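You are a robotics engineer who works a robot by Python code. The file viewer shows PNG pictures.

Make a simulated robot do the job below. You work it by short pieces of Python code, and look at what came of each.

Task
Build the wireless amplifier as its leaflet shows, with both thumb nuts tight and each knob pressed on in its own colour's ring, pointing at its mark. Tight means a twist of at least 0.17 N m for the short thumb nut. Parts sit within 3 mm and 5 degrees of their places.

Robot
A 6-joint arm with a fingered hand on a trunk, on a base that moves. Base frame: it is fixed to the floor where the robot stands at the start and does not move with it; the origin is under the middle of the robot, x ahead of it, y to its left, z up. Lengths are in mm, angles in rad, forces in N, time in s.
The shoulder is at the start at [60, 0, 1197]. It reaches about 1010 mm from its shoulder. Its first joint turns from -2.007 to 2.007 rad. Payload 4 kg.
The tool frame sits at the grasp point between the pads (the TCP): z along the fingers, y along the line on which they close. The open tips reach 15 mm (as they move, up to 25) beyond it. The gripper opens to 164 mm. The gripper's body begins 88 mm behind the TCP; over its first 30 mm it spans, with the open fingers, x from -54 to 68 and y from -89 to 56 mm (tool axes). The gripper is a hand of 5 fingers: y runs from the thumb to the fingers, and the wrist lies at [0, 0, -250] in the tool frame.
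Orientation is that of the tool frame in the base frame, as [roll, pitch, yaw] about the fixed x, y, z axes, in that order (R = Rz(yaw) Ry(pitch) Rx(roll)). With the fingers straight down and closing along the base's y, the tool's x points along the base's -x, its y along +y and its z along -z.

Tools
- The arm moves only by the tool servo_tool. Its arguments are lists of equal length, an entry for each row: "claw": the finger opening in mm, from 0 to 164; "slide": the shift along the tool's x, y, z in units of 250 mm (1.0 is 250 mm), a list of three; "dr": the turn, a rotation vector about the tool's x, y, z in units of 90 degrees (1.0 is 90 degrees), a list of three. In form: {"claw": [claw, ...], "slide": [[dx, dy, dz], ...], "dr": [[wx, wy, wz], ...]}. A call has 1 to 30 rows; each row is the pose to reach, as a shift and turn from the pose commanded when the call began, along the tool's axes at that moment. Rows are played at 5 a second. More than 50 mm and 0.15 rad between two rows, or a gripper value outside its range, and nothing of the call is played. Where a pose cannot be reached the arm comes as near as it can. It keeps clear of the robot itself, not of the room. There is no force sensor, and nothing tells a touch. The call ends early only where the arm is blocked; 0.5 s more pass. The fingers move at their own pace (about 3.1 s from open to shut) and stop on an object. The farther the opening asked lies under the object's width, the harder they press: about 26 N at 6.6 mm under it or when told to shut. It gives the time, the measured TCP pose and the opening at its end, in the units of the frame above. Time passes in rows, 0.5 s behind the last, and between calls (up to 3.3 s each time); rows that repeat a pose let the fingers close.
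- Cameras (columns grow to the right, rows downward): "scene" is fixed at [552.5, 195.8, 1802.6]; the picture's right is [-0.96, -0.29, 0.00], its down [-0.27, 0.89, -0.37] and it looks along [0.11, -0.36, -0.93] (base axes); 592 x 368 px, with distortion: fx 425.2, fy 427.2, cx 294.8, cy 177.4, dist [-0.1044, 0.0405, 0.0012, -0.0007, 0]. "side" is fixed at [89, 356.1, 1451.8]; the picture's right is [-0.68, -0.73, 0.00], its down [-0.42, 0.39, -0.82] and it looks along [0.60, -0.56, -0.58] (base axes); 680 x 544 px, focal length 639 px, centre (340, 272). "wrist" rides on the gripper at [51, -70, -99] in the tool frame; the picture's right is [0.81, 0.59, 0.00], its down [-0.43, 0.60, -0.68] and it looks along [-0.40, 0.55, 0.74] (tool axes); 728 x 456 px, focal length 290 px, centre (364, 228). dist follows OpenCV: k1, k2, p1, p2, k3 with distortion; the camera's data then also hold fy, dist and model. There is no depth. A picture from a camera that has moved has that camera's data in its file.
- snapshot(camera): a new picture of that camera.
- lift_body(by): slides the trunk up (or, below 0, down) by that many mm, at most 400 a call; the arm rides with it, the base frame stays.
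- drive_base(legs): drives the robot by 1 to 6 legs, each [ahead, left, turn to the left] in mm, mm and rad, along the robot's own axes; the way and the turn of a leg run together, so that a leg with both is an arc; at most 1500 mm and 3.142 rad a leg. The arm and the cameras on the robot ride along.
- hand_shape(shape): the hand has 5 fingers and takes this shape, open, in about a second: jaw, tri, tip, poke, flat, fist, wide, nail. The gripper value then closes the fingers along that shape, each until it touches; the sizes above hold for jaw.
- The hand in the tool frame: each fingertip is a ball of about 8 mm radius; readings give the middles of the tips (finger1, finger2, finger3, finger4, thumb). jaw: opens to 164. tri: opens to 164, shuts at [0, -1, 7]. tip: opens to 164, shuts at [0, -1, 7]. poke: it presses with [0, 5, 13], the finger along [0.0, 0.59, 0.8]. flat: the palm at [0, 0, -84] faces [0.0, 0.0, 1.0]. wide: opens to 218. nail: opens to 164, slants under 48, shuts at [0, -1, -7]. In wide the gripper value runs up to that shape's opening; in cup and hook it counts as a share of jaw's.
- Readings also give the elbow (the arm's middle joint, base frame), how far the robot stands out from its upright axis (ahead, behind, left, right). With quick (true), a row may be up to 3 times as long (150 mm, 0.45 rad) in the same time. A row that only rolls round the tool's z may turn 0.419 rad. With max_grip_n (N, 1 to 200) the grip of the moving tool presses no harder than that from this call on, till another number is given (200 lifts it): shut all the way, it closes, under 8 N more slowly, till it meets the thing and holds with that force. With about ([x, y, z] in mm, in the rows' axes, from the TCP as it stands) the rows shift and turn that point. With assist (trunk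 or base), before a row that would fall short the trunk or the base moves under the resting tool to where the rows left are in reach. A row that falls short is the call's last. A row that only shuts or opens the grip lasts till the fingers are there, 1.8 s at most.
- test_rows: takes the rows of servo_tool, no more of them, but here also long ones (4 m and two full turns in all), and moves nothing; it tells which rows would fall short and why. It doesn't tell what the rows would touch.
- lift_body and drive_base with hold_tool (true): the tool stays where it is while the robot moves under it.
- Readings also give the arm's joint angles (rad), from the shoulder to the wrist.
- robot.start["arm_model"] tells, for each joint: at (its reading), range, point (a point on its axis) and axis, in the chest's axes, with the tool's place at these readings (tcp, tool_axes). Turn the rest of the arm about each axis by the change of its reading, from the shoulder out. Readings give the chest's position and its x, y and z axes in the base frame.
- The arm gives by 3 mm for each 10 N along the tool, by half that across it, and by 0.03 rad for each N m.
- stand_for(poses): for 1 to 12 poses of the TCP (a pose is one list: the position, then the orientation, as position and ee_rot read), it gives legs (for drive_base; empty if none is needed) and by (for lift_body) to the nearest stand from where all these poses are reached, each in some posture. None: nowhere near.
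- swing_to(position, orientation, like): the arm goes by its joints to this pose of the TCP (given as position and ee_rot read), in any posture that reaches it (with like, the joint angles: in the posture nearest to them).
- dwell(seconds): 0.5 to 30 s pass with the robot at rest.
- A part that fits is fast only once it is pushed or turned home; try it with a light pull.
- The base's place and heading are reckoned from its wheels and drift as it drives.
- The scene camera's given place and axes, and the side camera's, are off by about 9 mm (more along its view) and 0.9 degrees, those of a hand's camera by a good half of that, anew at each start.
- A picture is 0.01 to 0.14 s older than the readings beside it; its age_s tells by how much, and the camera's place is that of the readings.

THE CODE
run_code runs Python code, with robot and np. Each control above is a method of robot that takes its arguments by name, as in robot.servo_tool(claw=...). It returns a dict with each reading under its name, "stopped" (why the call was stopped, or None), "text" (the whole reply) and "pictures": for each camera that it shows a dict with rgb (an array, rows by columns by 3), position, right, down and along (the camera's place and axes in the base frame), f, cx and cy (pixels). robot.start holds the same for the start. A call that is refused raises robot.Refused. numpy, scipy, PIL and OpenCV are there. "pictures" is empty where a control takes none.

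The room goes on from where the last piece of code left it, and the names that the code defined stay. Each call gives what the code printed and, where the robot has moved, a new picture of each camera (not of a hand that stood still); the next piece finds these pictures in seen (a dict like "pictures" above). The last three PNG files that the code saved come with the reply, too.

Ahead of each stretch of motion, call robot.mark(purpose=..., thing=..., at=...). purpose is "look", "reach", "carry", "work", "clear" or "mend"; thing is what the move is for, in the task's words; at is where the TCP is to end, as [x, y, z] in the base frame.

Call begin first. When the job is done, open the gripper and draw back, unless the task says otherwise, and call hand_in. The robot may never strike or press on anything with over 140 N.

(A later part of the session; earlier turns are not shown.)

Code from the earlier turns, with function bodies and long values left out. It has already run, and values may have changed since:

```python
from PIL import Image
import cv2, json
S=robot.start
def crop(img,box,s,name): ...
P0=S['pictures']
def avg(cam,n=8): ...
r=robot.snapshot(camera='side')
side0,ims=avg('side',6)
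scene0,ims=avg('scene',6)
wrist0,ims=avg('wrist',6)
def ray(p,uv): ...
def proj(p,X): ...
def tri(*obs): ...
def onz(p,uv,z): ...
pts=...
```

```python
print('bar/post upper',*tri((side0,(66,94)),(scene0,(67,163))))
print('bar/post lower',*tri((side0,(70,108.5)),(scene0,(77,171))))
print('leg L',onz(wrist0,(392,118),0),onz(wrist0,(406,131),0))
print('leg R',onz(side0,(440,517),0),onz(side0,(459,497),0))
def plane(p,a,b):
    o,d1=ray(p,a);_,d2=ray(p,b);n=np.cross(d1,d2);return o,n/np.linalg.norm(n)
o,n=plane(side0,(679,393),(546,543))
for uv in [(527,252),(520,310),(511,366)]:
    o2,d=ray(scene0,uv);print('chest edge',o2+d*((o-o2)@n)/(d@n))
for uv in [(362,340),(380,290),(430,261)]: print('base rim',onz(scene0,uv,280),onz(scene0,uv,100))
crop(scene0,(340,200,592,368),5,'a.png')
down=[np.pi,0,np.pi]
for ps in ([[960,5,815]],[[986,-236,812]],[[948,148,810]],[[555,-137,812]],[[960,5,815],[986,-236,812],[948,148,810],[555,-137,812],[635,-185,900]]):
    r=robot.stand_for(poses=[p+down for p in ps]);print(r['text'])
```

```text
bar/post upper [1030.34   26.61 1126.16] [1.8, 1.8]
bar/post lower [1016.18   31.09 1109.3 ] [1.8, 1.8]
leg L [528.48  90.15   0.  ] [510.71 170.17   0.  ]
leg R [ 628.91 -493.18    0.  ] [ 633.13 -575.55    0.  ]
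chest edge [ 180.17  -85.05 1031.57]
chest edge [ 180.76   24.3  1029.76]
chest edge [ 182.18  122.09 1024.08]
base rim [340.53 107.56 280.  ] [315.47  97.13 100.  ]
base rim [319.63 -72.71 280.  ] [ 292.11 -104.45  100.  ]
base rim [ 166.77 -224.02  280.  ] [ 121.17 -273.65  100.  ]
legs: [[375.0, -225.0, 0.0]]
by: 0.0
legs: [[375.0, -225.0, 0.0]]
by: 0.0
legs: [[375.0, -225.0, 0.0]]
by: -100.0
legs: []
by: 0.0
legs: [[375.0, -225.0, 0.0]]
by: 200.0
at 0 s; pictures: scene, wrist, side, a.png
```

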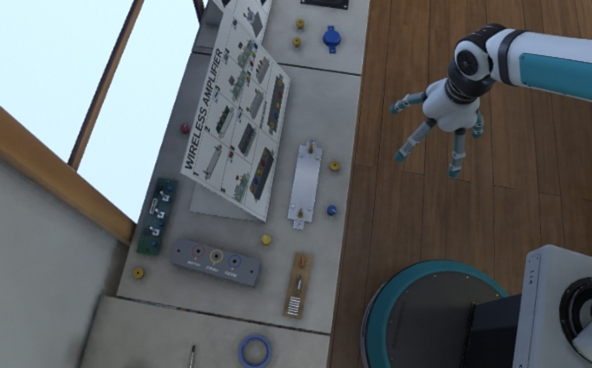

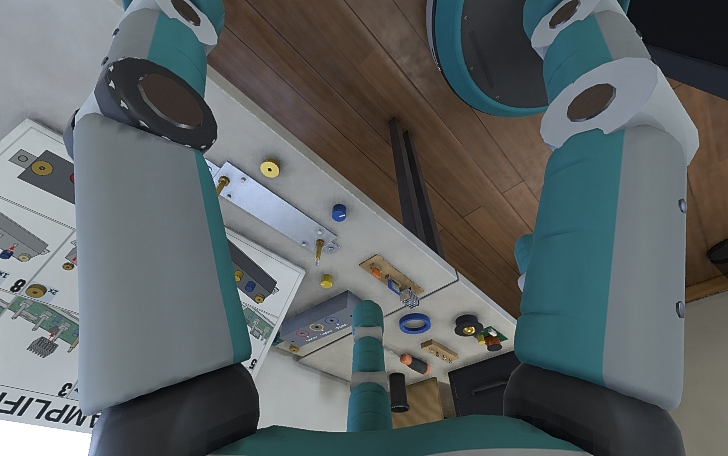

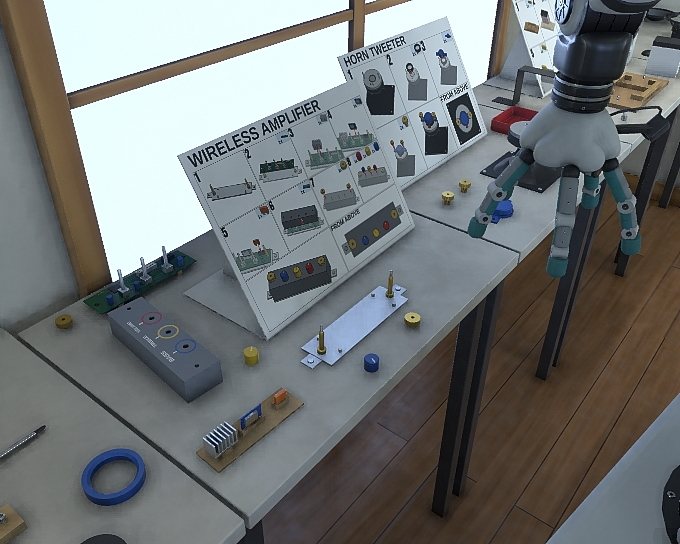

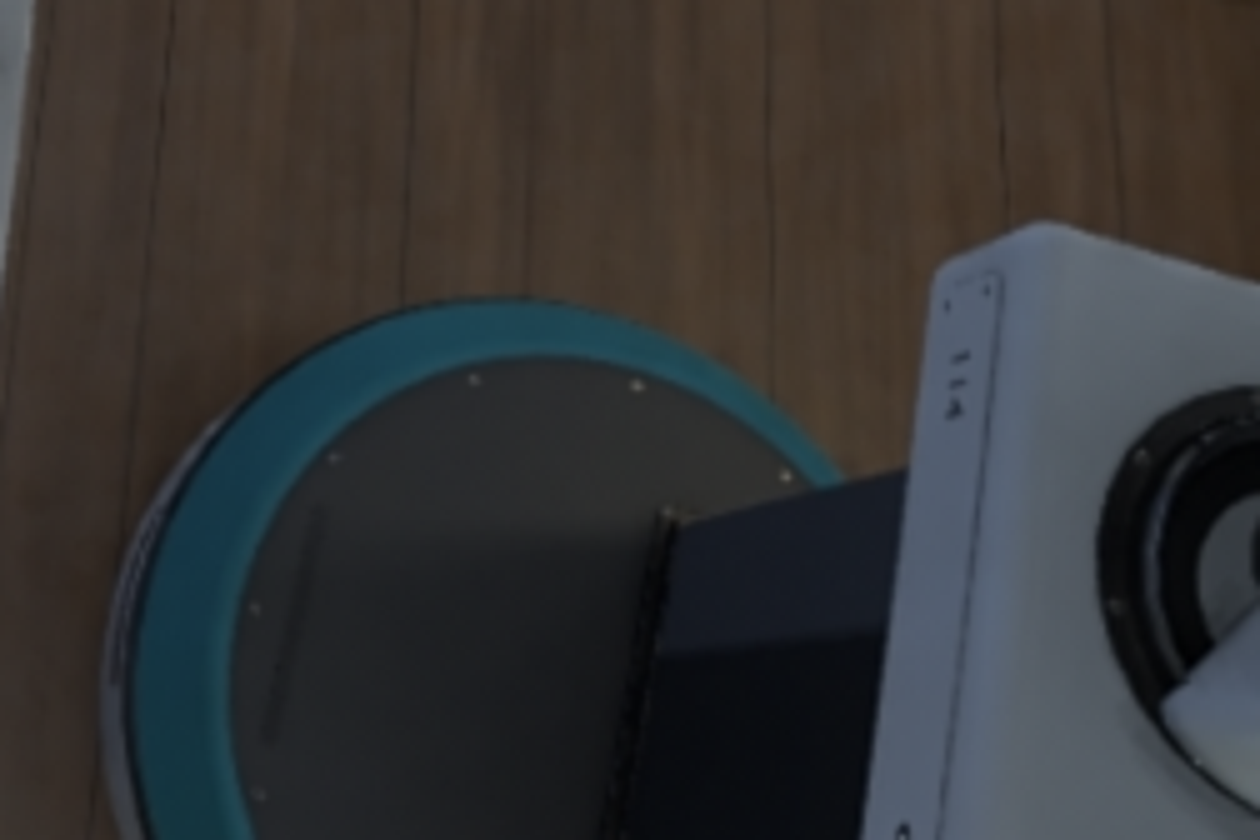

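```python
def gam(p,g=0.6):
    im=p['rgb'] if isinstance(p,dict) else p
    return (255*(im/255.)**g).astype(np.uint8)
crop(gam(side0),(0,0,200,360),4,'a.png')
crop(gam(scene0),(0,60,200,330),5,'b.png')
crop(gam(side0),(460,0,680,290),5,'c.png')
```

```text
at 0 s; pictures: a.png, b.png, c.png
```

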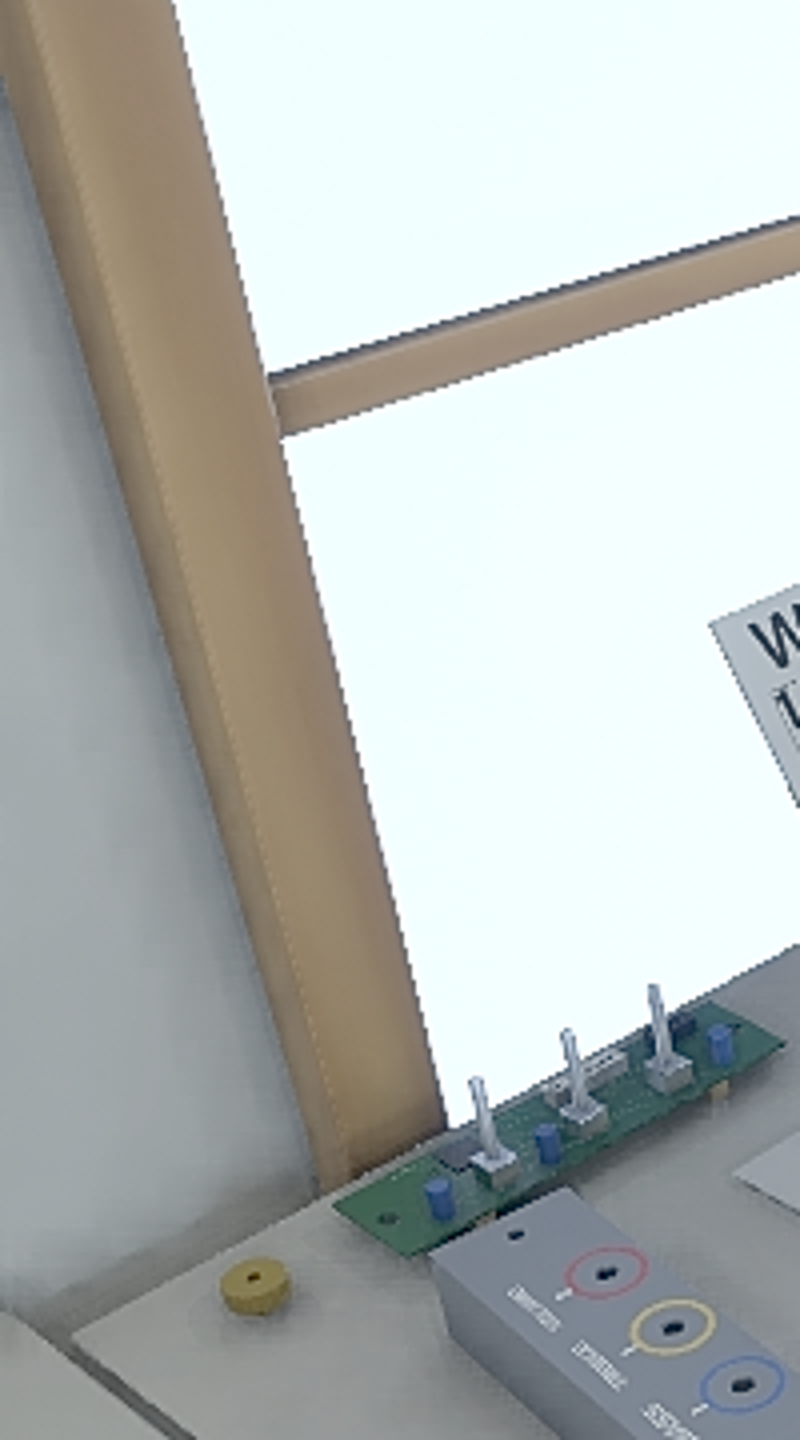

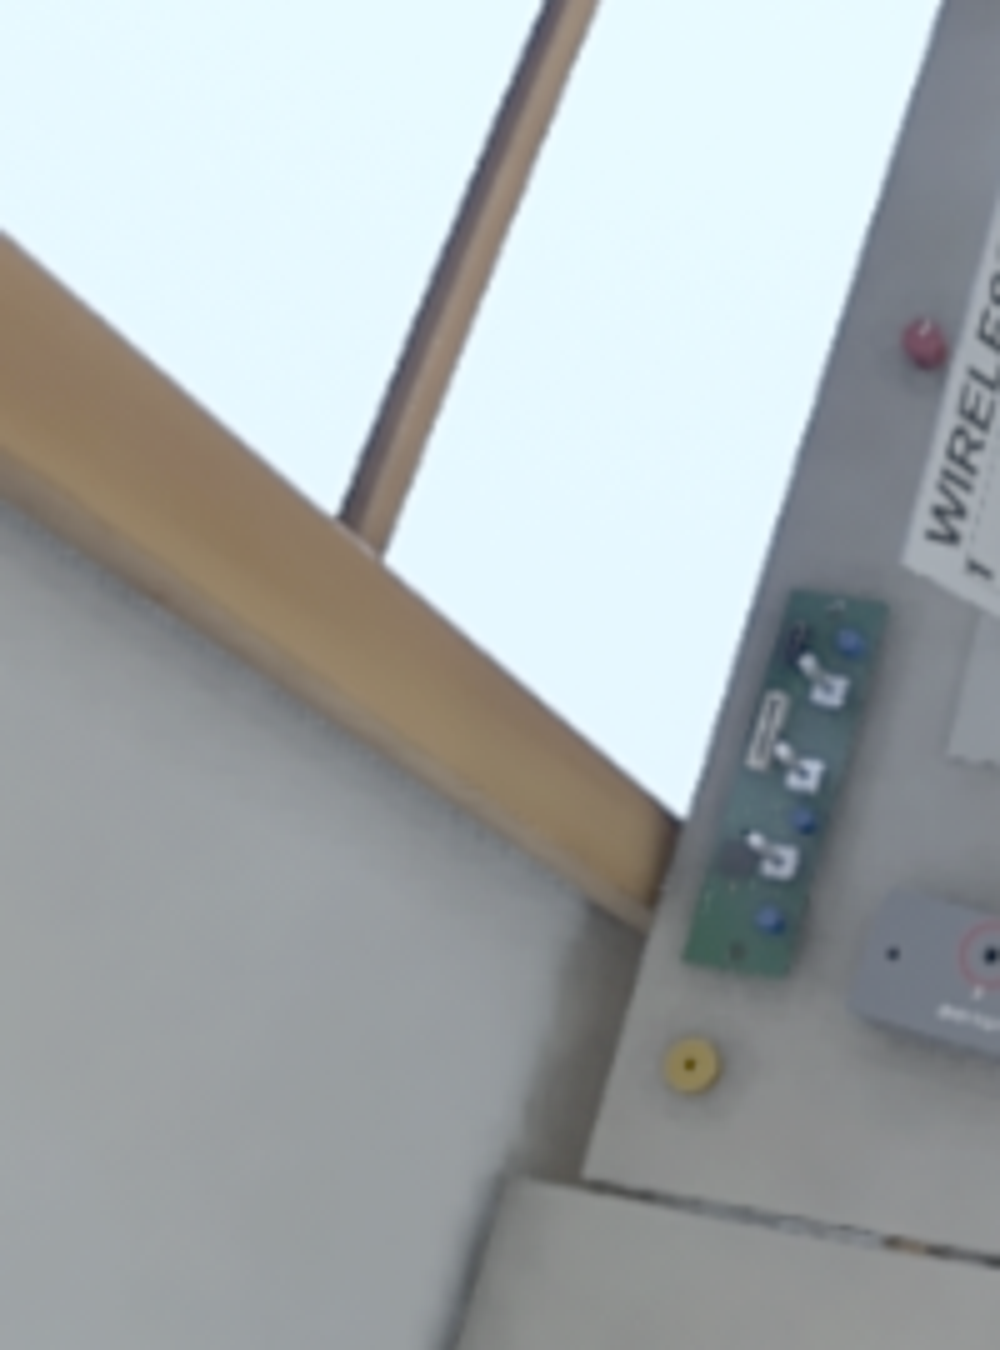

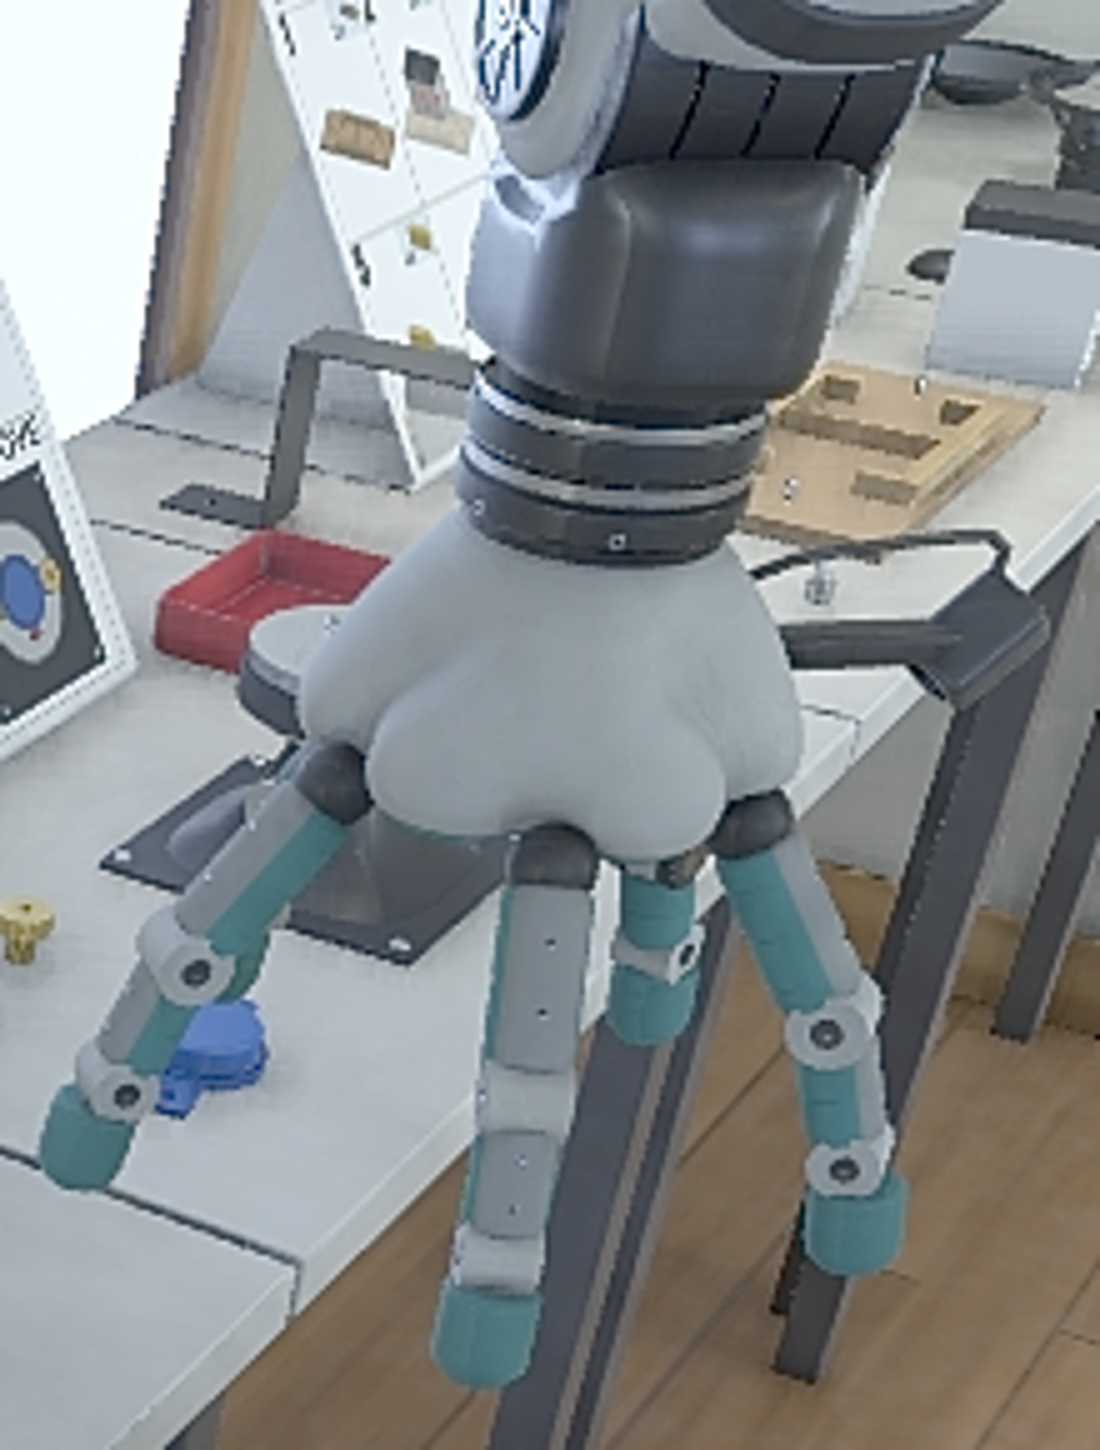

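```python
from PIL import ImageDraw
def tiles(items,name,half=12,s=10,cols=6,g=0.75):
    # items: (label,pic,(u,v)) ; draws a cross at (u,v)
    W=2*half*s; rows=(len(items)+cols-1)//cols
    out=Image.new('RGB',(W*min(cols,len(items)),W*rows))
    for i,(lab,p,uv) in enumerate(items):
        im=gam(p,g); u,v=uv
        M=np.array([[1/s,0,u-half+0.5/s-0.5],[0,1/s,v-half+0.5/s-0.5]])
        t=cv2.warpAffine(im,M,(W,W),flags=cv2.INTER_CUBIC|cv2.WARP_INVERSE_MAP)
        t=Image.fromarray(t); d=ImageDraw.Draw(t); c=W//2
        for a,b in ((-14,-4),(4,14)):
            d.line([c+a,c,c+b,c],fill=(255,0,255)); d.line([c,c+a,c,c+b],fill=(255,0,255))
        d.point([c,c],fill=(255,0,255))
        d.text((3,2),f'{lab} {u:.1f},{v:.1f}',fill=(255,255,0)); d.rectangle([0,0,W-1,W-1],outline=(0,0,0))
        out.paste(t,((i%cols)*W,(i//cols)*W))
    out.save(name)
def blob(p,uv,r=3,sign=-1,it=4,ch=None):
    im=p['rgb'].astype(float); im=im.mean(2) if ch is None else im@np.array(ch,float)
    u,v=uv
    for _ in range(it):
        x0,y0=int(u-r-3),int(v-r-3); n=int(2*r+8)
        yy,xx=np.mgrid[y0:y0+n,x0:x0+n]; w=im[y0:y0+n,x0:x0+n]*sign
        d=np.hypot(xx+.5-u,yy+.5-v)
        bg=np.median(w[(d>r)&(d<r+1.5)]); pk=w[d<=r].max()
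        ww=np.clip(w-bg-0.25*(pk-bg),0,None)*(d<=r)
        u,v=((xx+.5)*ww).sum()/ww.sum(),((yy+.5)*ww).sum()/ww.sum()
    return (round(float(u),2),round(float(v),2))
O={'side0':{},'scene0':{},'wrist0':{}}
PIC={'side0':side0,'scene0':scene0,'wrist0':wrist0}
for k,(a,b,c) in {
'nutA':((412.5,317.3),(334.8,165.5),(269.7,169.3)),
'nutB':((63.5,319.5),(138,273),(293.3,349)),
'cov_h1':((129,308.5),(178.6,250.6),(292.7,341.5)),
'cov_h2':((197,365.5),(251.5,271.5),(351.5,315.8)),
'cov_y':((168.3,331.8),(216.4,256.1),(316.5,327)),
'cov_r':((151.6,318.2),(198.3,251),(302,333)),
'cov_b':((185.6,346.2),(234.6,261.2),(331.8,320.5)),
'pcb_h1':((97,304.5),(147.3,250.3),None)}.items():
    O['side0'][k]=blob(side0,a,2.6); O['scene0'][k]=blob(scene0,b,2.2)
    if c and k not in('nutB','cov_h2'): O['wrist0'][k]=blob(wrist0,c,2.2)
O['side0'].update(leafTL=(177.5,155.5),leafBL=(266.8,340.5),leafBR=(414.8,226.5),footL=(183.3,293.5),tabBL=(17.5,334),tabFR=(518,252.5),screwN=(310.5,360.6),screwF=(397.8,288.3),plNL=(301,348),plNR=(331.6,365.3),plFR=(408.3,299.3),plFL=(379.5,285.8),hol1=(304.3,404),hol2=(219,472.3),hol3=(196,453.2),postN=(321.4,324.8),postF=(391.2,270.2),f2=(556.8,268),f3=(476.8,229),f1=(631,245.5),th=(590.5,199))
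O['scene0'].update(leafTL=(180.3,173),leafBL=(266,221.8),leafBR=(290.3,78.5),footL=(189.8,211.3),tabBL=(116.5,295.7),tabFR=(361,74.8),screwN=(298.5,224.7),plNL=(287.7,218),plNR=(311.8,222),plFR=(322.5,149),plFL=(299.5,145),hol1=(313.5,254.5),hol2=(300.7,319),hol3=(283,315.2))
O['wrist0'].update(leafBL=(305.5,271),leafBR=(27,118.5),screwN=(331,247.3),plNR=(337.3,236.5),plFR=(227.7,160.7),hol1=(376.7,254),hol2=(424,290.5),postN=(317.2,264.3),tabBL=(296.5,359))
for nm,fn in (('side0','a.png'),('scene0','b.png'),('wrist0','c.png')):
    tiles([(k,PIC[nm],v) for k,v in O[nm].items()],fn,half=10,s=10,cols=7)
```

```text
at 0 s; pictures: a.png, b.png, c.png
```

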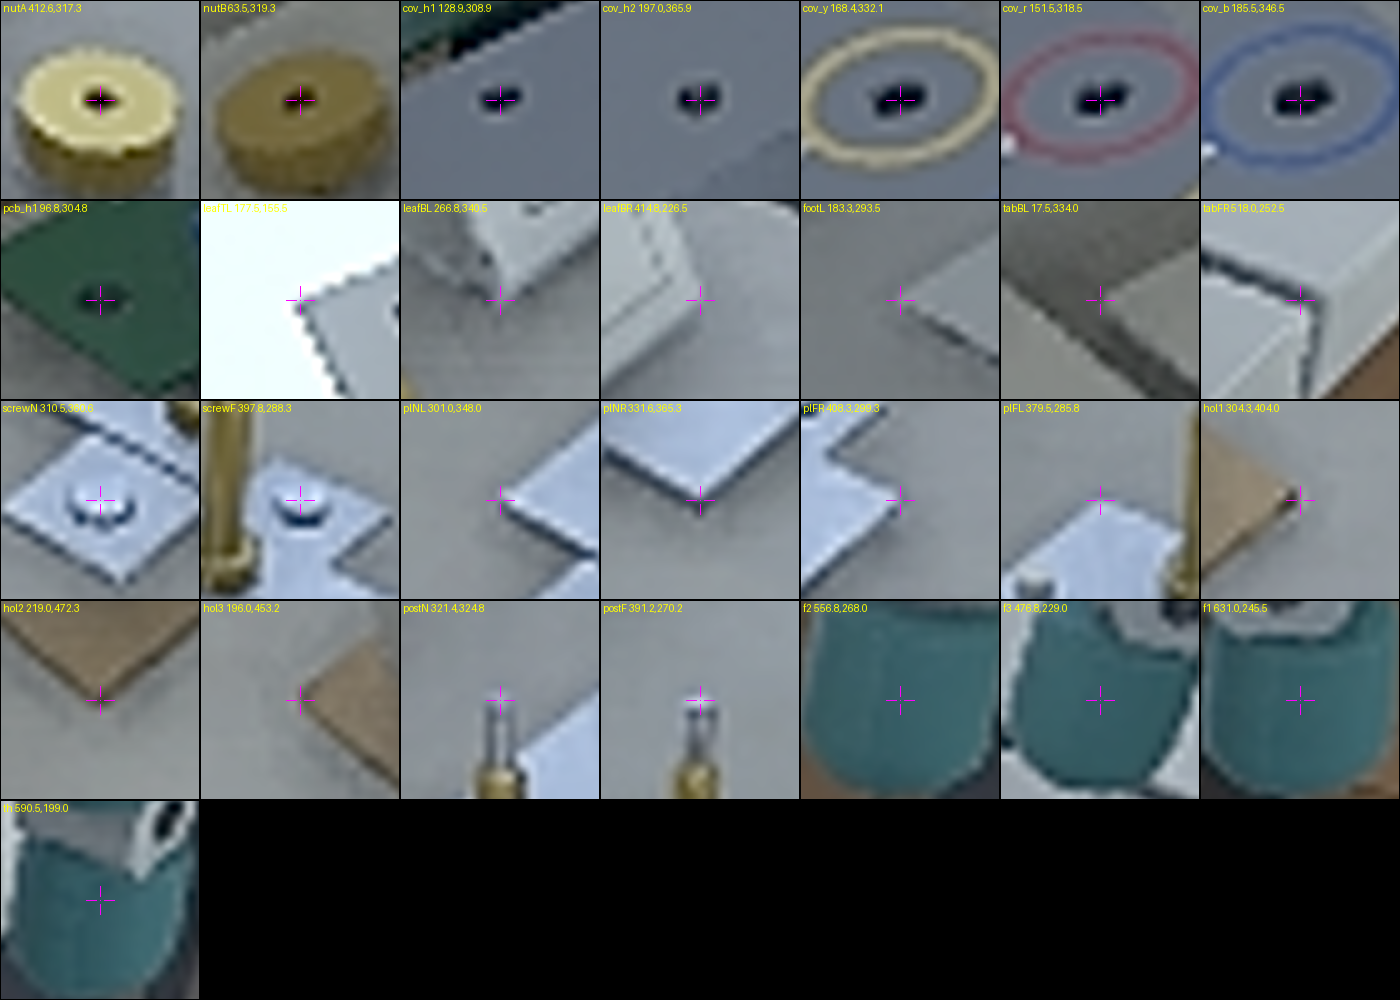

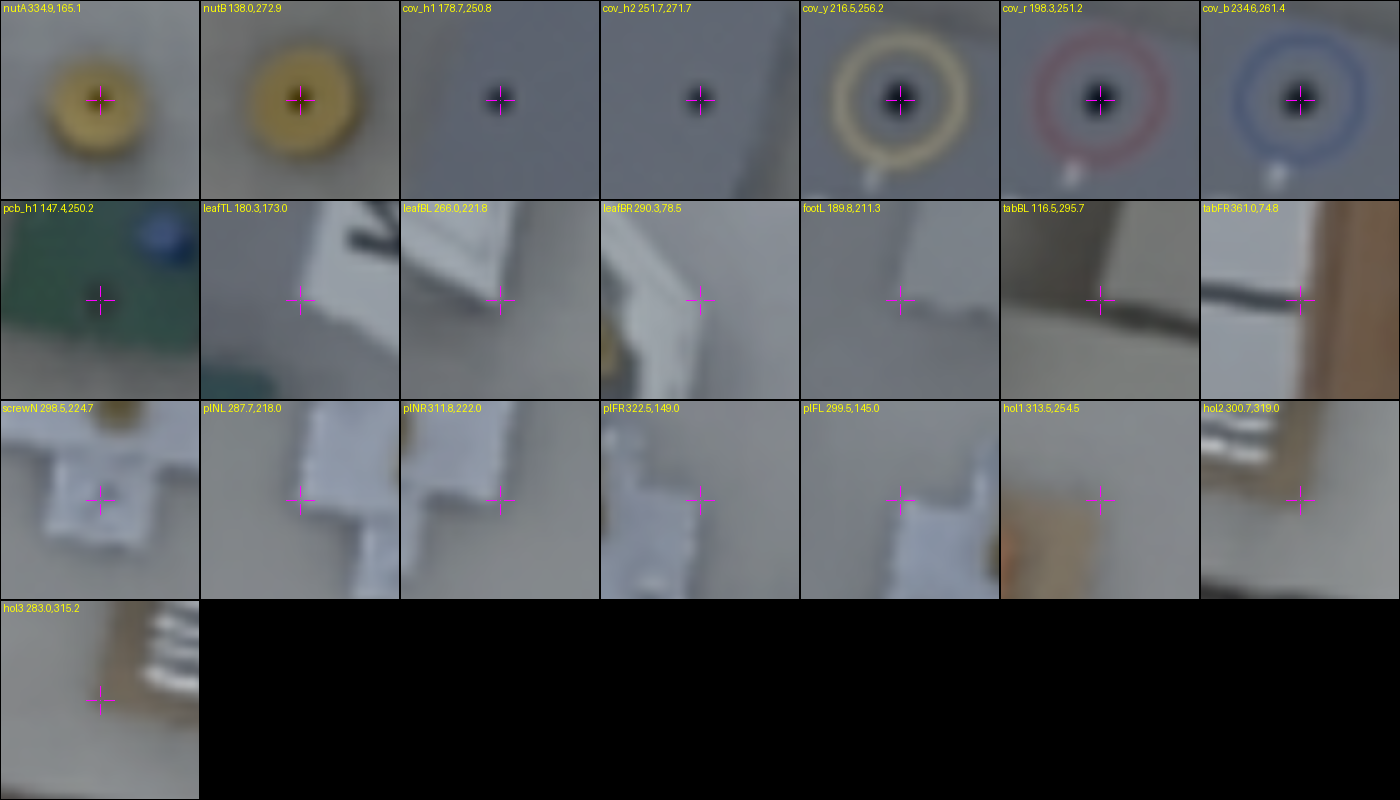

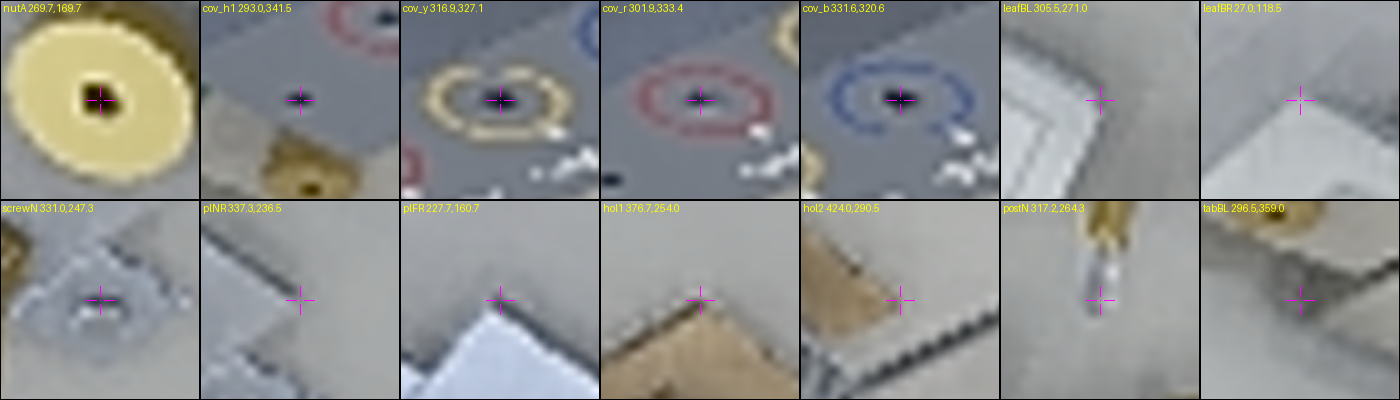

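```python
from scipy.spatial.transform import Rotation as Rot
from scipy.optimize import least_squares
O['side0'].update(leafTL=(177.0,155.8),leafBR=(414.6,226.8),tabFR=(519.3,253),plNL=(300.8,348.2),plNR=(331.6,365.0),plFR=(408.5,299.5),plFL=(379.7,285.5),hol1=(304.2,403.3),hol2=(219,472),hol3=(195.8,452.9),f2=(556.2,267.5),f3=(476,228.5),f1=(630.2,245.3),th=(590,199.5),postN=(321.4,324.6),postF=(391.2,270.2))
O['scene0'].update(leafBR=(290.5,79),footL=(189.3,211.9),tabBL=(116.3,296.3),tabFR=(361.3,75.3),plNL=(287.3,218.4),plNR=(311.5,222.2),plFR=(322.6,148.2),plFL=(299.5,145.1),hol1=(314.3,254.3),hol2=(301,319.9),hol3=(282.2,316.2))
O['wrist0'].update(leafBL=(305.7,271),plNR=(337.5,236.8),plFR=(227.3,161.3),hol1=(377.1,254.4),hol2=(423.7,290.6),postN=(317,265),nutB=(294.1,350.4),tabBL=(298.5,358.5))
for d in O.values(): d.pop('screwN',None); d.pop('screwF',None)
def camR(p): 
    R=np.array([p['right'],p['down'],p['along']],float).T
    U,_,V=np.linalg.svd(R); return U@V
def corr(p,d):
    R=camR(p); q=dict(p); q['position']=np.array(p['position'])+R@d[:3]
    R=R@Rot.from_rotvec(d[3:]/1000).as_matrix(); q['right'],q['down'],q['along']=R.T; return q
def toolT(r): return np.array(r['position'],float),Rot.from_euler('xyz',r['ee_rot']).as_matrix()
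p,R=toolT(S); FIX={k:p+R@np.array(S['fingertips'][i]) for k,i in (('f1',0),('f2',1),('f3',2),('th',4))}
names=sorted({k for d in O.values() for k in d if sum(k in e for e in O.values())>=2})
X0={k:tri(*[(PIC[n],O[n][k]) for n in O if k in O[n]])[0] for k in names}
groups=[['plNL','plNR','plFR','plFL'],['cov_h1','cov_h2','cov_y','cov_r','cov_b'],['nutA','nutB'],['hol1','hol2','hol3'],['tabBL','tabFR'],['leafBL','leafBR']]
def unpack(x):
    D=dict(side0=x[:6],scene0=x[6:12],wrist0=x[12:18]); X={k:x[18+3*i:21+3*i] for i,k in enumerate(names)}; return D,X
def res(x):
    D,X=unpack(x); r=[]
    for n in O:
        q=corr(PIC[n],D[n]); s=0.6 if n=='wrist0' else 1
        r+=list(D[n][:3]/(np.array([5,5,8])*s))+list(D[n][3:]/(10*s))
        for k,uv in O[n].items():
            if k in X: r+=list((proj(q,X[k])-uv)/(0.8 if k[:3] in('lea','tab','foo') else 0.35))
            elif k in FIX: r+=list((proj(q,FIX[k])-uv)/1.5)
    for g in groups:
        z=np.array([X[k][2] for k in g]); r+=list((z-z.mean())/0.5)
    return np.array(r)
x0=np.r_[np.zeros(18),np.concatenate([X0[k] for k in names])]
sol=least_squares(res,x0,loss='soft_l1'); D0,X=unpack(sol.x); print(sol.cost,D0)
th=np.radians(8); U=np.array([np.cos(th),np.sin(th),0]); V=np.array([-np.sin(th),np.cos(th),0])
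for k in names: print(k,X[k],'uv',round(X[k]@U,1),round(X[k]@V,1))
sd,sc=corr(side0,D0['side0']),corr(scene0,D0['scene0'])
def linex(a,b,c,d):
    o,n=plane(sd,a,b); out=[]
    for uv in (c,d):
        o2,dd=ray(sc,uv); Y=o2+dd*((o-o2)@n)/(dd@n); out.append((Y,round(Y@U),round(Y@V)))
    return out
print('post right edge',linex((43.5,0),(111.5,282),(0,106),(137,224.5)))
print('post left/wall',linex((0,19),(80,299),(0,160),(130,247)))
print('post front-left',linex((6,0),(87,290),(0,151),(130,243.5)))
print('bar lower',linex((71,109),(200,68),(77,171.5),(120,60)))
print('bar upper',linex((67.5,93.5),(200,54),(67,163),(108.5,60)))
Y=onz(sc,(184.8,128),X['nutA'][2]);print('red',Y,Y@U,Y@V)
```

```text
21.719076450887464 {'side0': array([ 0.03,  2.8 ,  2.71, -2.66,  5.98, -3.15]), 'scene0': array([  3.13,  -1.96,   3.63,   2.25,   5.19, -15.37]), 'wrist0': array([-2.46,  2.26,  3.4 ,  1.17,  0.73,  1.73])}
cov_b [726.28  53.03 842.03] uv 726.6 -48.6
cov_h1 [856.8   70.37 842.08] uv 858.3 -49.6
cov_h2 [681.75  62.73 842.07] uv 683.8 -32.8
cov_r [813.8   56.58 841.87] uv 813.8 -57.2
cov_y [769.41  54.72 842.07] uv 769.5 -52.9
footL [881.41 -32.96 804.05] uv 868.2 -155.3
hol1 [559.55 -22.84 803.49] uv 550.9 -100.5
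hol2 [544.93 125.26 803.29] uv 557.1 48.2
hol3 [588.15 130.32 803.45] uv 600.6 47.2
leafBL [694.75 -64.36 803.96] uv 679.0 -160.4
leafBR [ 763.77 -476.85  804.06] uv 690.0 -578.5
leafTL [ 841.11  -39.03 1064.16] uv 827.5 -155.7
nutA [ 574.23 -257.2   814.29] uv 532.8 -334.6
nutB [936.01 144.36 814.39] uv 947.0 12.7
pcb_h1 [938.1  89.  812.6] uv 941.4 -42.4
plFL [ 676.73 -289.28  803.82] uv 629.9 -380.6
plFR [ 617.59 -297.1   803.8 ] uv 570.2 -380.2
plNL [647.03 -90.15 803.78] uv 628.2 -179.3
plNR [588.51 -99.02 804.03] uv 569.0 -180.0
postN [ 619.05 -107.44  856.55] uv 598.1 -192.6
tabBL [968.77 206.52 801.08] uv 988.1 69.7
tabFR [ 575.94 -553.69  801.03] uv 493.3 -628.5
post right edge [(array([1015.14,   27.37, 1323.11]), 1009, -114), (array([ 836.95,   91.73, 1154.23]), 842, -26)]
post left/wall [(array([1041.03,   80.61, 1241.85]), 1042, -65), (array([1065.97,   75.22,  618.16]), 1066, -74)]
post front-left [(array([ 983.83,   84.02, 1315.21]), 986, -54), (array([934.13,  98.97, 927.76]), 939, -32)]
bar lower [(array([1009.74,   27.92, 1101.26]), 1004, -113), (array([1047.  , -219.32, 1100.42]), 1006, -363)]
bar upper [(array([1023.8 ,   23.09, 1119.25]), 1017, -120), (array([1056.76, -201.92, 1118.63]), 1018, -347)]
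red [ 979.92 -239.15  814.29] 937.0977165123583 -373.2013309529543
at 0 s; pictures: none, as the robot has not moved
```

```python
LOG=[]
def show(r,extra=()):
    for k in ('stopped','t','position','ee_rot','width','fingertips','joint angles','chest position')+tuple(extra): print(k,r.get(k))
robot.mark(purpose='reach',thing='circuit board',at=[663,-478,1057])
r=robot.drive_base(legs=[[265,-195,0]]); print(r['text'])
r1=r
r=robot.hand_shape(shape='tri'); print(r['text'])
LAST=r
```

```text
t: 2.5
position: [658.8, -477.0, 1056.3]
ee_rot: [3.142, -0.002, -3.138]
width: 164.2
shape: jaw
fingertips: [[85.1, -28.3, 6.7], [52.6, 72.7, 6.8], [-53.2, 72.6, 7.1], [-84.8, -28.3, 7.0], [0.1, -89.9, 7.1]]
joint angles: [0.698, 0.188, 0.0, 2.077, -0.002, 0.876, -2.269]
elbow: [400.4, -262.1, 1535.1]
trunk travel left (down, up): [-725.0, 265.0]
robot x, y, heading: [261.2, -197.7, 0.003]
stands out: [494.0, 349.0, 318.0, 382.0]
chest position: [261.7, -197.3, 1197.2]
chest axes: [[1.0, 0.0034, -0.001], [-0.0034, 1.0, 0.0002], [0.001, -0.0002, 1.0]]
t: 3.4
position: [658.6, -476.9, 1056.5]
ee_rot: [3.142, -0.002, -3.138]
width: 164.2
shape: tri
fingertips: [[111.6, -35.6, -9.7], [52.6, 72.7, 6.8], [-53.2, 72.6, 7.1], [-111.7, -36.0, -10.1], [0.1, -89.9, 7.1]]
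joint angles: [0.698, 0.188, 0.0, 2.077, 0.0, 0.876, -2.269]
elbow: [398.0, -265.8, 1535.4]
trunk travel left (down, up): [-725.0, 265.0]
robot x, y, heading: [261.2, -197.8, 0.003]
stands out: [522.0, 349.0, 318.0, 382.0]
chest position: [261.5, -197.3, 1197.2]
chest axes: [[1.0, 0.0034, -0.0008], [-0.0034, 1.0, 0.0001], [0.0008, -0.0001, 1.0]]
at 3 s; pictures: scene, wrist, side
```

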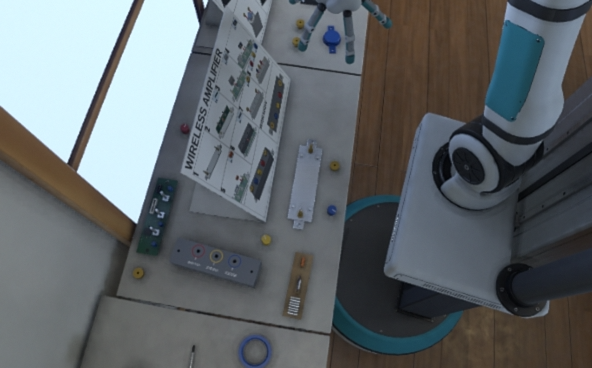

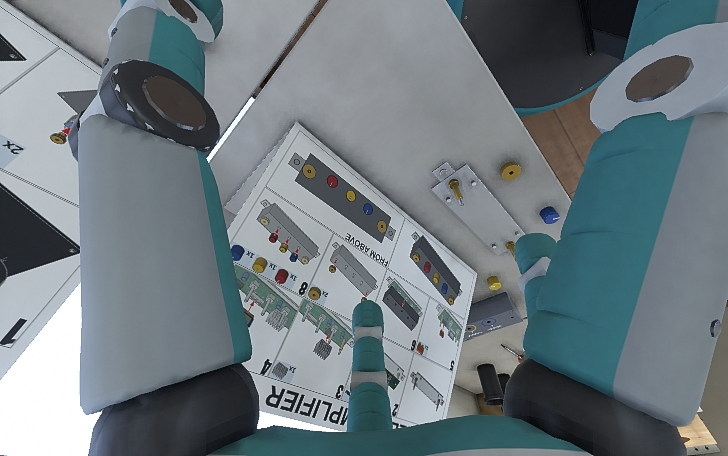

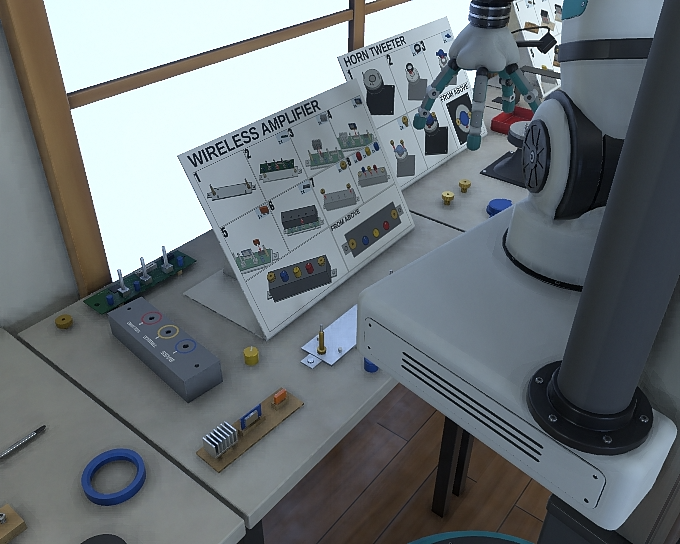

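```python
AM=S['arm_model']
def fk(q,full=False):
    T=np.eye(4); Ts=[]
    for i in range(7):
        a=np.array(AM['axis'][i]); 
        if np.linalg.norm(a)>0:
            a=a/np.linalg.norm(a); Rm=Rot.from_rotvec(a*(q[i]-AM['at'][i])).as_matrix(); pt=np.array(AM['point'][i])
            M=np.eye(4); M[:3,:3]=Rm; M[:3,3]=pt-Rm@pt; T=T@M
        Ts.append(T)
    p=T[:3,:3]@np.array(AM['tcp'])+T[:3,3]; R=T[:3,:3]@np.array(AM['tool_axes']).T
    if full: return p,R,[Ts[i][:3,:3]@np.array(AM['point'][i])+Ts[i][:3,3] for i in range(7)]
    return p,R
def fkw(r):
    p,R=fk(r['joint angles']); C=np.array(r['chest axes']).T
    return np.array(r['chest position'])+C@p, C@R
print(seen.keys(), {k:v for k,v in seen['wrist'].items() if k!='rgb'})
for r,pc in ((S,S['pictures']['wrist']),(S,wrist0),(r1,r1['pictures'].get('wrist')),(LAST,seen['wrist'])):
    p,R=toolT(r); p2,R2=fkw(r)
    print('read',p,'fk',p2)
    if pc: print('   cam in tool',R.T@(pc['position']-p),'by fk',R2.T@(pc['position']-p2), (R.T@camR(pc)).round(4).tolist())
for i in range(2):
    r=robot.snapshot(camera='wrist'); print(r['pictures']['wrist']['position'],r['pictures']['wrist']['along'].tolist())
wrist1,_=avg('wrist',6)
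crop(wrist1,(200,100,560,440),4,'a.png')
```

```text
dict_keys(['scene', 'wrist', 'side']) {'position': array([ 607.9, -547. , 1155.5]), 'right': array([-0.81,  0.58,  0.  ]), 'down': array([0.43, 0.6 , 0.68]), 'along': array([ 0.39,  0.55, -0.74]), 'f': 290.4, 'cx': 364.0, 'cy': 228.0, 'age_s': 0.026}
read [ 398.2 -283.4 1056.7] fk [ 396.39 -282.32 1057.39]
   cam in tool [ 51.44 -67.83 -99.21] by fk [ 49.46 -68.9  -98.61] [[0.808, -0.4334, -0.3992], [0.5892, 0.5941, 0.5476], [-0.0002, -0.6777, 0.7354]]
read [ 398.2 -283.4 1056.7] fk [ 396.39 -282.32 1057.39]
   cam in tool [ 51.44 -67.83 -99.21] by fk [ 49.46 -68.9  -98.61] [[0.808, -0.4334, -0.3992], [0.5892, 0.5941, 0.5476], [-0.0002, -0.6777, 0.7354]]
read [ 658.8 -477.  1056.3] fk [ 658.58 -478.85 1057.98]
read [ 658.6 -476.9 1056.5] fk [ 658.65 -478.57 1058.09]
   cam in tool [ 51.15 -69.96 -98.87] by fk [ 50.95 -68.28 -97.41] [[0.8097, -0.4323, -0.3968], [0.5868, 0.5953, 0.5489], [-0.0011, -0.6773, 0.7357]]
[ 607.9 -547.  1155.5] [0.3933, 0.55, -0.7367]
[ 607.9 -547.  1155.5] [0.3933, 0.55, -0.7367]
at 3 s; pictures: a.png
```

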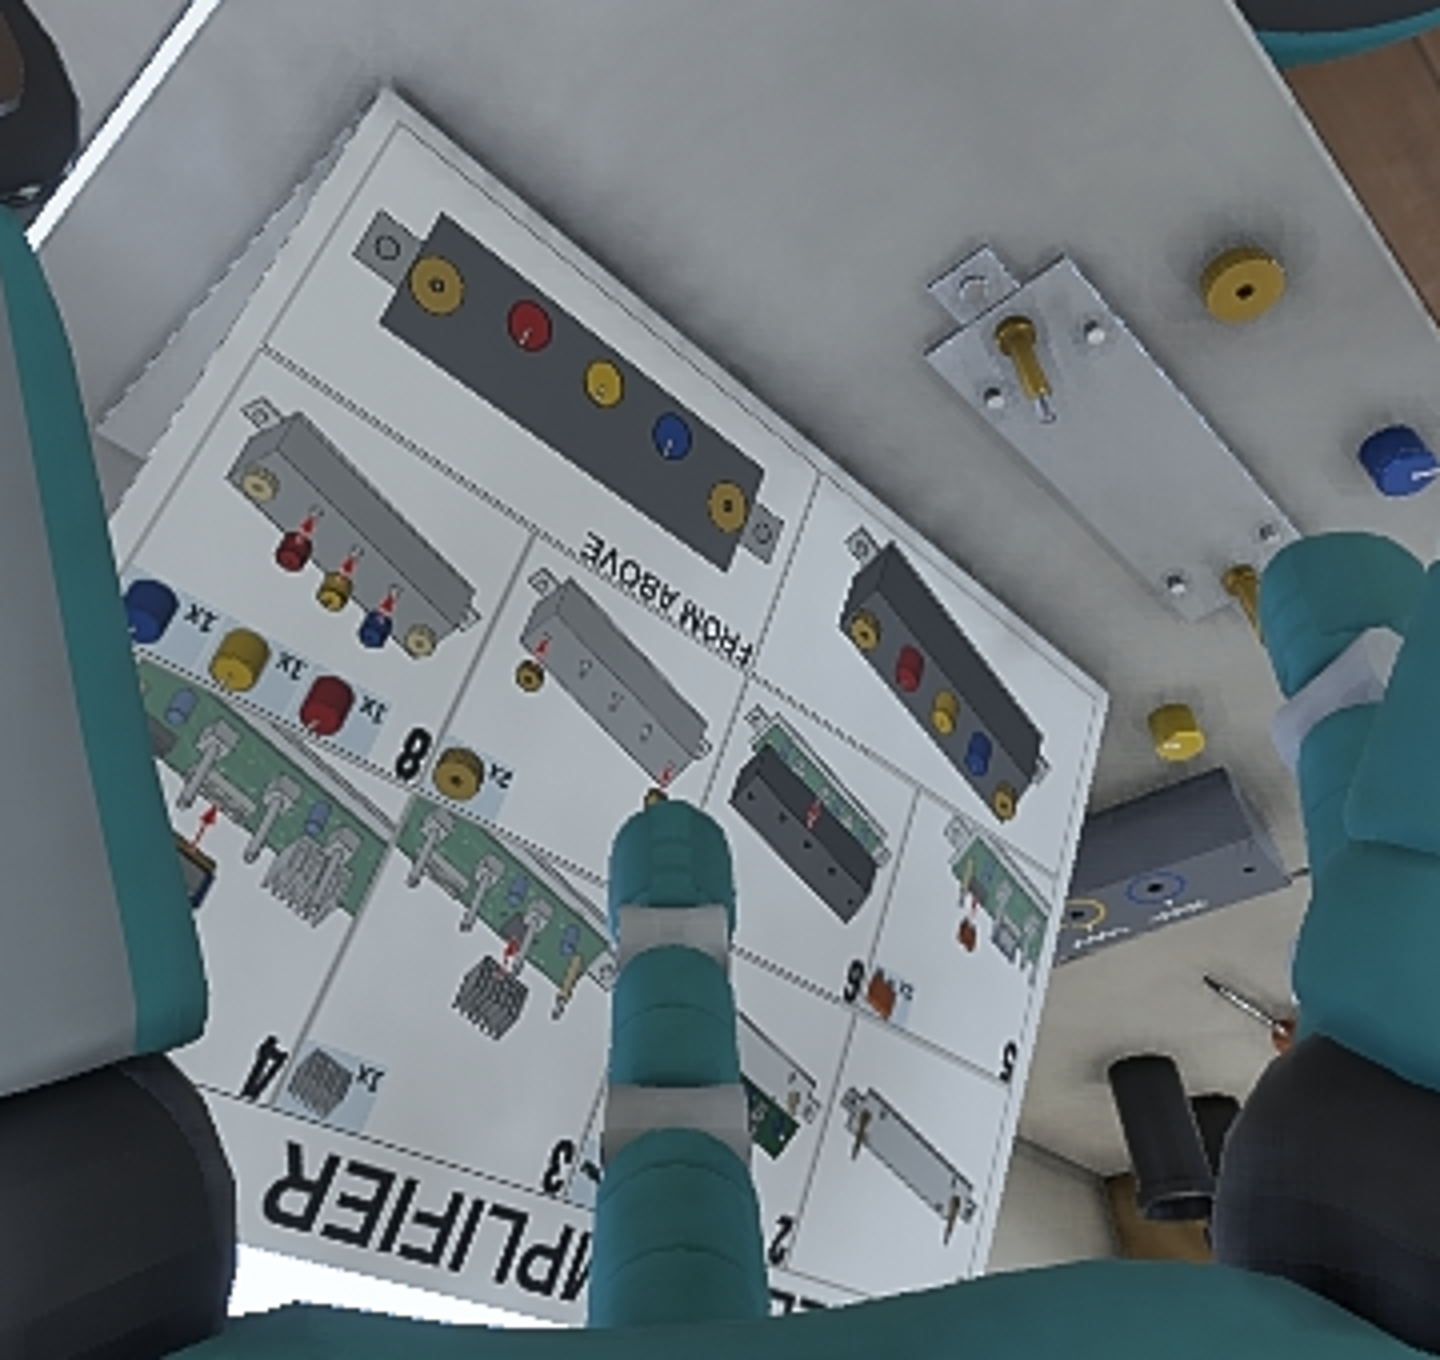

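```python
from scipy.interpolate import CubicSpline, PchipInterpolator
def W(u,v,z): return u*U+v*V+np.array([0,0,z])
def uvz(X): X=np.array(X); return np.array([X@U,X@V,X[2]])
def Rdown(yaw,tu=0,tv=0):
    # yaw in deg (base frame); tu,tv: lean of the fingers toward +u,+v in deg
    R=Rot.from_euler('z',yaw,degrees=True).as_matrix()@np.diag([1,-1,-1.])
    return Rot.from_rotvec(np.radians(-tu*V+tv*U)).as_matrix()@R
C=dict(p=np.array([658.6,-478.4,1057.4]),yaw=180+np.degrees(0.0034),tu=0.,tv=0.,claw=164.)
def CR(): return Rdown(C['yaw'],C['tu'],C['tv'])
def rows_of(states):
    R0=CR(); p0=C['p']
    return dict(claw=[float(np.clip(s[6],0,164)) for s in states],
      slide=[(R0.T@(s[:3]-p0)/250).tolist() for s in states],
      dr=[(Rot.from_matrix(R0.T@Rdown(*s[3:6])).as_rotvec()/(np.pi/2)).tolist() for s in states])
def cur(): return np.r_[C['p'],C['yaw'],C['tu'],C['tv'],C['claw']]
def plan(wps,v=35,w=7,n=None,hold=0,ease=True):
    K=[cur()]
    for wp in wps:
        s=K[-1].copy()
        if 'p' in wp: s[:3]=wp['p']
        if 'd' in wp: s[:3]=s[:3]+wp['d']
        for i,k in enumerate(('yaw','tu','tv','claw')):
            if k in wp: s[3+i]=wp[k]
        K.append(s)
    K=np.array(K); d=np.diff(K,axis=0)
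    seg=np.maximum.reduce([np.linalg.norm(d[:,:3],axis=1)/v,np.linalg.norm(d[:,3:6],axis=1)/w,np.abs(d[:,6])/12,np.full(len(d),1e-3)])
    t=np.r_[0,np.cumsum(seg)]; f=PchipInterpolator(t,K) if len(K)>2 else (lambda x:K[0]+np.outer(x/t[-1],d[0]))
    N=n or int(np.ceil(t[-1]+(2 if ease else 0)))
    while True:
        if ease and N>=3:
            ramp=np.minimum(np.minimum(np.arange(N)+1,N-np.arange(N)),3)/3.; tt=np.cumsum(ramp)/ramp.sum()*t[-1]
        else: tt=(np.arange(N)+1)/N*t[-1]
        st=f(tt); dd=np.diff(np.vstack([K[0],st]),axis=0)
        if n or (np.linalg.norm(dd[:,:3],axis=1).max()<min(49,v*1.25) and np.linalg.norm(dd[:,3:6],axis=1).max()<max(8.4,w*1.05)): break
        N+=1
    return [s for s in st]+[st[-1]]*hold
def setC(s): C.update(p=np.array(s[:3]),yaw=float(s[3]),tu=float(s[4]),tv=float(s[5]),claw=float(s[6]))
def report(r):
    p,R=toolT(r); p2,R2=fkw(r); Rc=CR()
    e=Rot.from_matrix(R@Rc.T).as_rotvec()*1000; e2=Rot.from_matrix(R2@Rc.T).as_rotvec()*1000
    print(f"t{r['t']} stop={r['stopped']} cmd uvz",uvz(C['p']),'yaw %.1f'%C['yaw'],'read-cmd',uvz(p-C['p']),e.round(1),'fk-cmd',uvz(p2-C['p']),e2.round(1),'w',r['width'])
    print('   q',r['joint angles'],'chest',r['chest position'],'tips',r['fingertips'])
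def play(states,**kw):
    global LAST
    for i in range(0,len(states),30):
        st=states[i:i+30]; r=robot.servo_tool(**rows_of(st),**kw); setC(st[-1]); LAST=r
        LOG.append((cur(),{k:v for k,v in r.items() if k!='pictures'})); report(r)
        if r['stopped']: print(r['text']); break
    return r
def test(states):
    r=robot.test_rows(**rows_of(states[:30])); print(r['text'][:900]); return r
def go(wps,v=35,w=7,n=None,hold=0,**kw): return play(plan(wps,v,w,n,hold),**kw)
POSE={}
def grab(name,n=6,cam='wrist'):
    p,_=avg(cam,n); PIC[name]=p; O.setdefault(name,{}); POSE[name]=dict(cmd=cur(),r={k:v for k,v in LAST.items() if k!='pictures'},cam=cam); return p
POSE['wrist1']=dict(cmd=cur(),r={k:v for k,v in LAST.items() if k!='pictures'},cam='wrist'); PIC['wrist1']=wrist1; O['wrist1']={}
print(uvz(C['p']))
st=plan([dict(p=W(600,-215,950),yaw=98,claw=70)])
print(len(st)); test(st)
```

```text
[ 585.61 -565.4  1057.4 ]
14
every row is in reach
fingertips at the last pose, as now bent (base frame): [[572.0, -22.0, 960.0], [688.0, -66.0, 943.0], [703.0, -171.0, 943.0], [603.0, -244.0, 960.0], [534.0, -141.0, 943.0]]
at 3 s; pictures: scene, wrist, side
```

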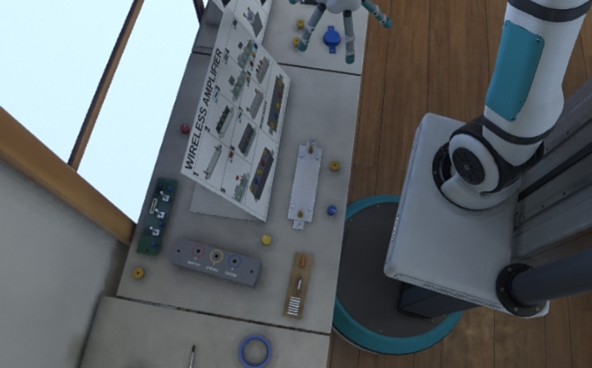

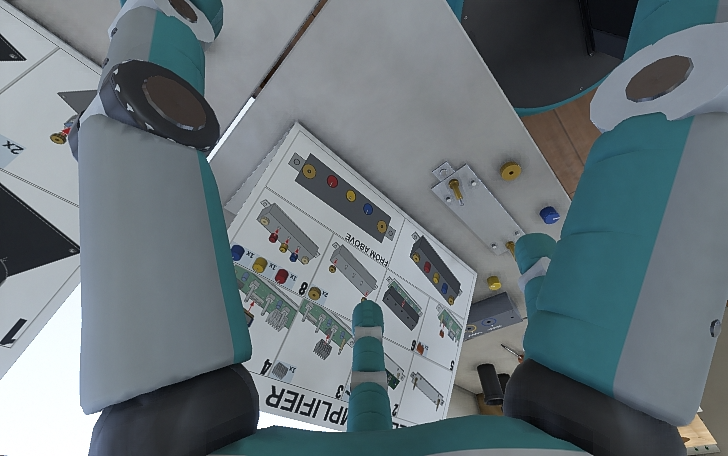

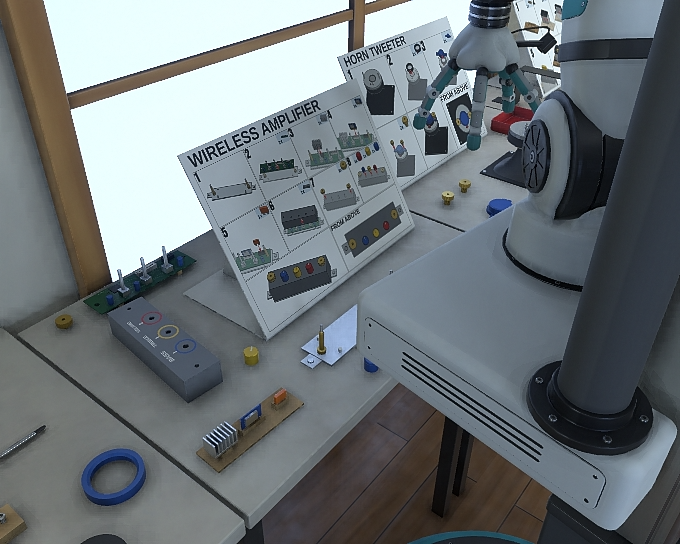

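```python
robot.mark(purpose='reach',thing='circuit board',at=W(600,-215,950).tolist())
play(st)
w2=grab('w2'); side2=grab('side2',3,'side'); 
def rot180(p): return np.ascontiguousarray(p['rgb'][::-1,::-1])
crop(w2,(150,0,600,400),3,'a.png')
```

```text
t7.4 stop=None cmd uvz [ 600. -215.  950.] yaw 98.0 read-cmd [0.14 0.89 0.6 ] [-0.2  1.6  2.6] fk-cmd [-1.84  1.14 -0.34] [-0.3  2.5  2. ] w 68.8
   q [-0.209, 0.143, 0.0, 2.519, 0.003, 0.482, 0.068] chest [260.6, -194.0, 1196.4] tips [[111.1, -35.8, -9.0], [24.5, 35.4, 7.3], [-24.7, 34.5, 7.0], [-111.2, -36.9, -9.1], [0.1, -43.0, 7.3]]
at 7 s; pictures: scene, wrist, side, a.png
```

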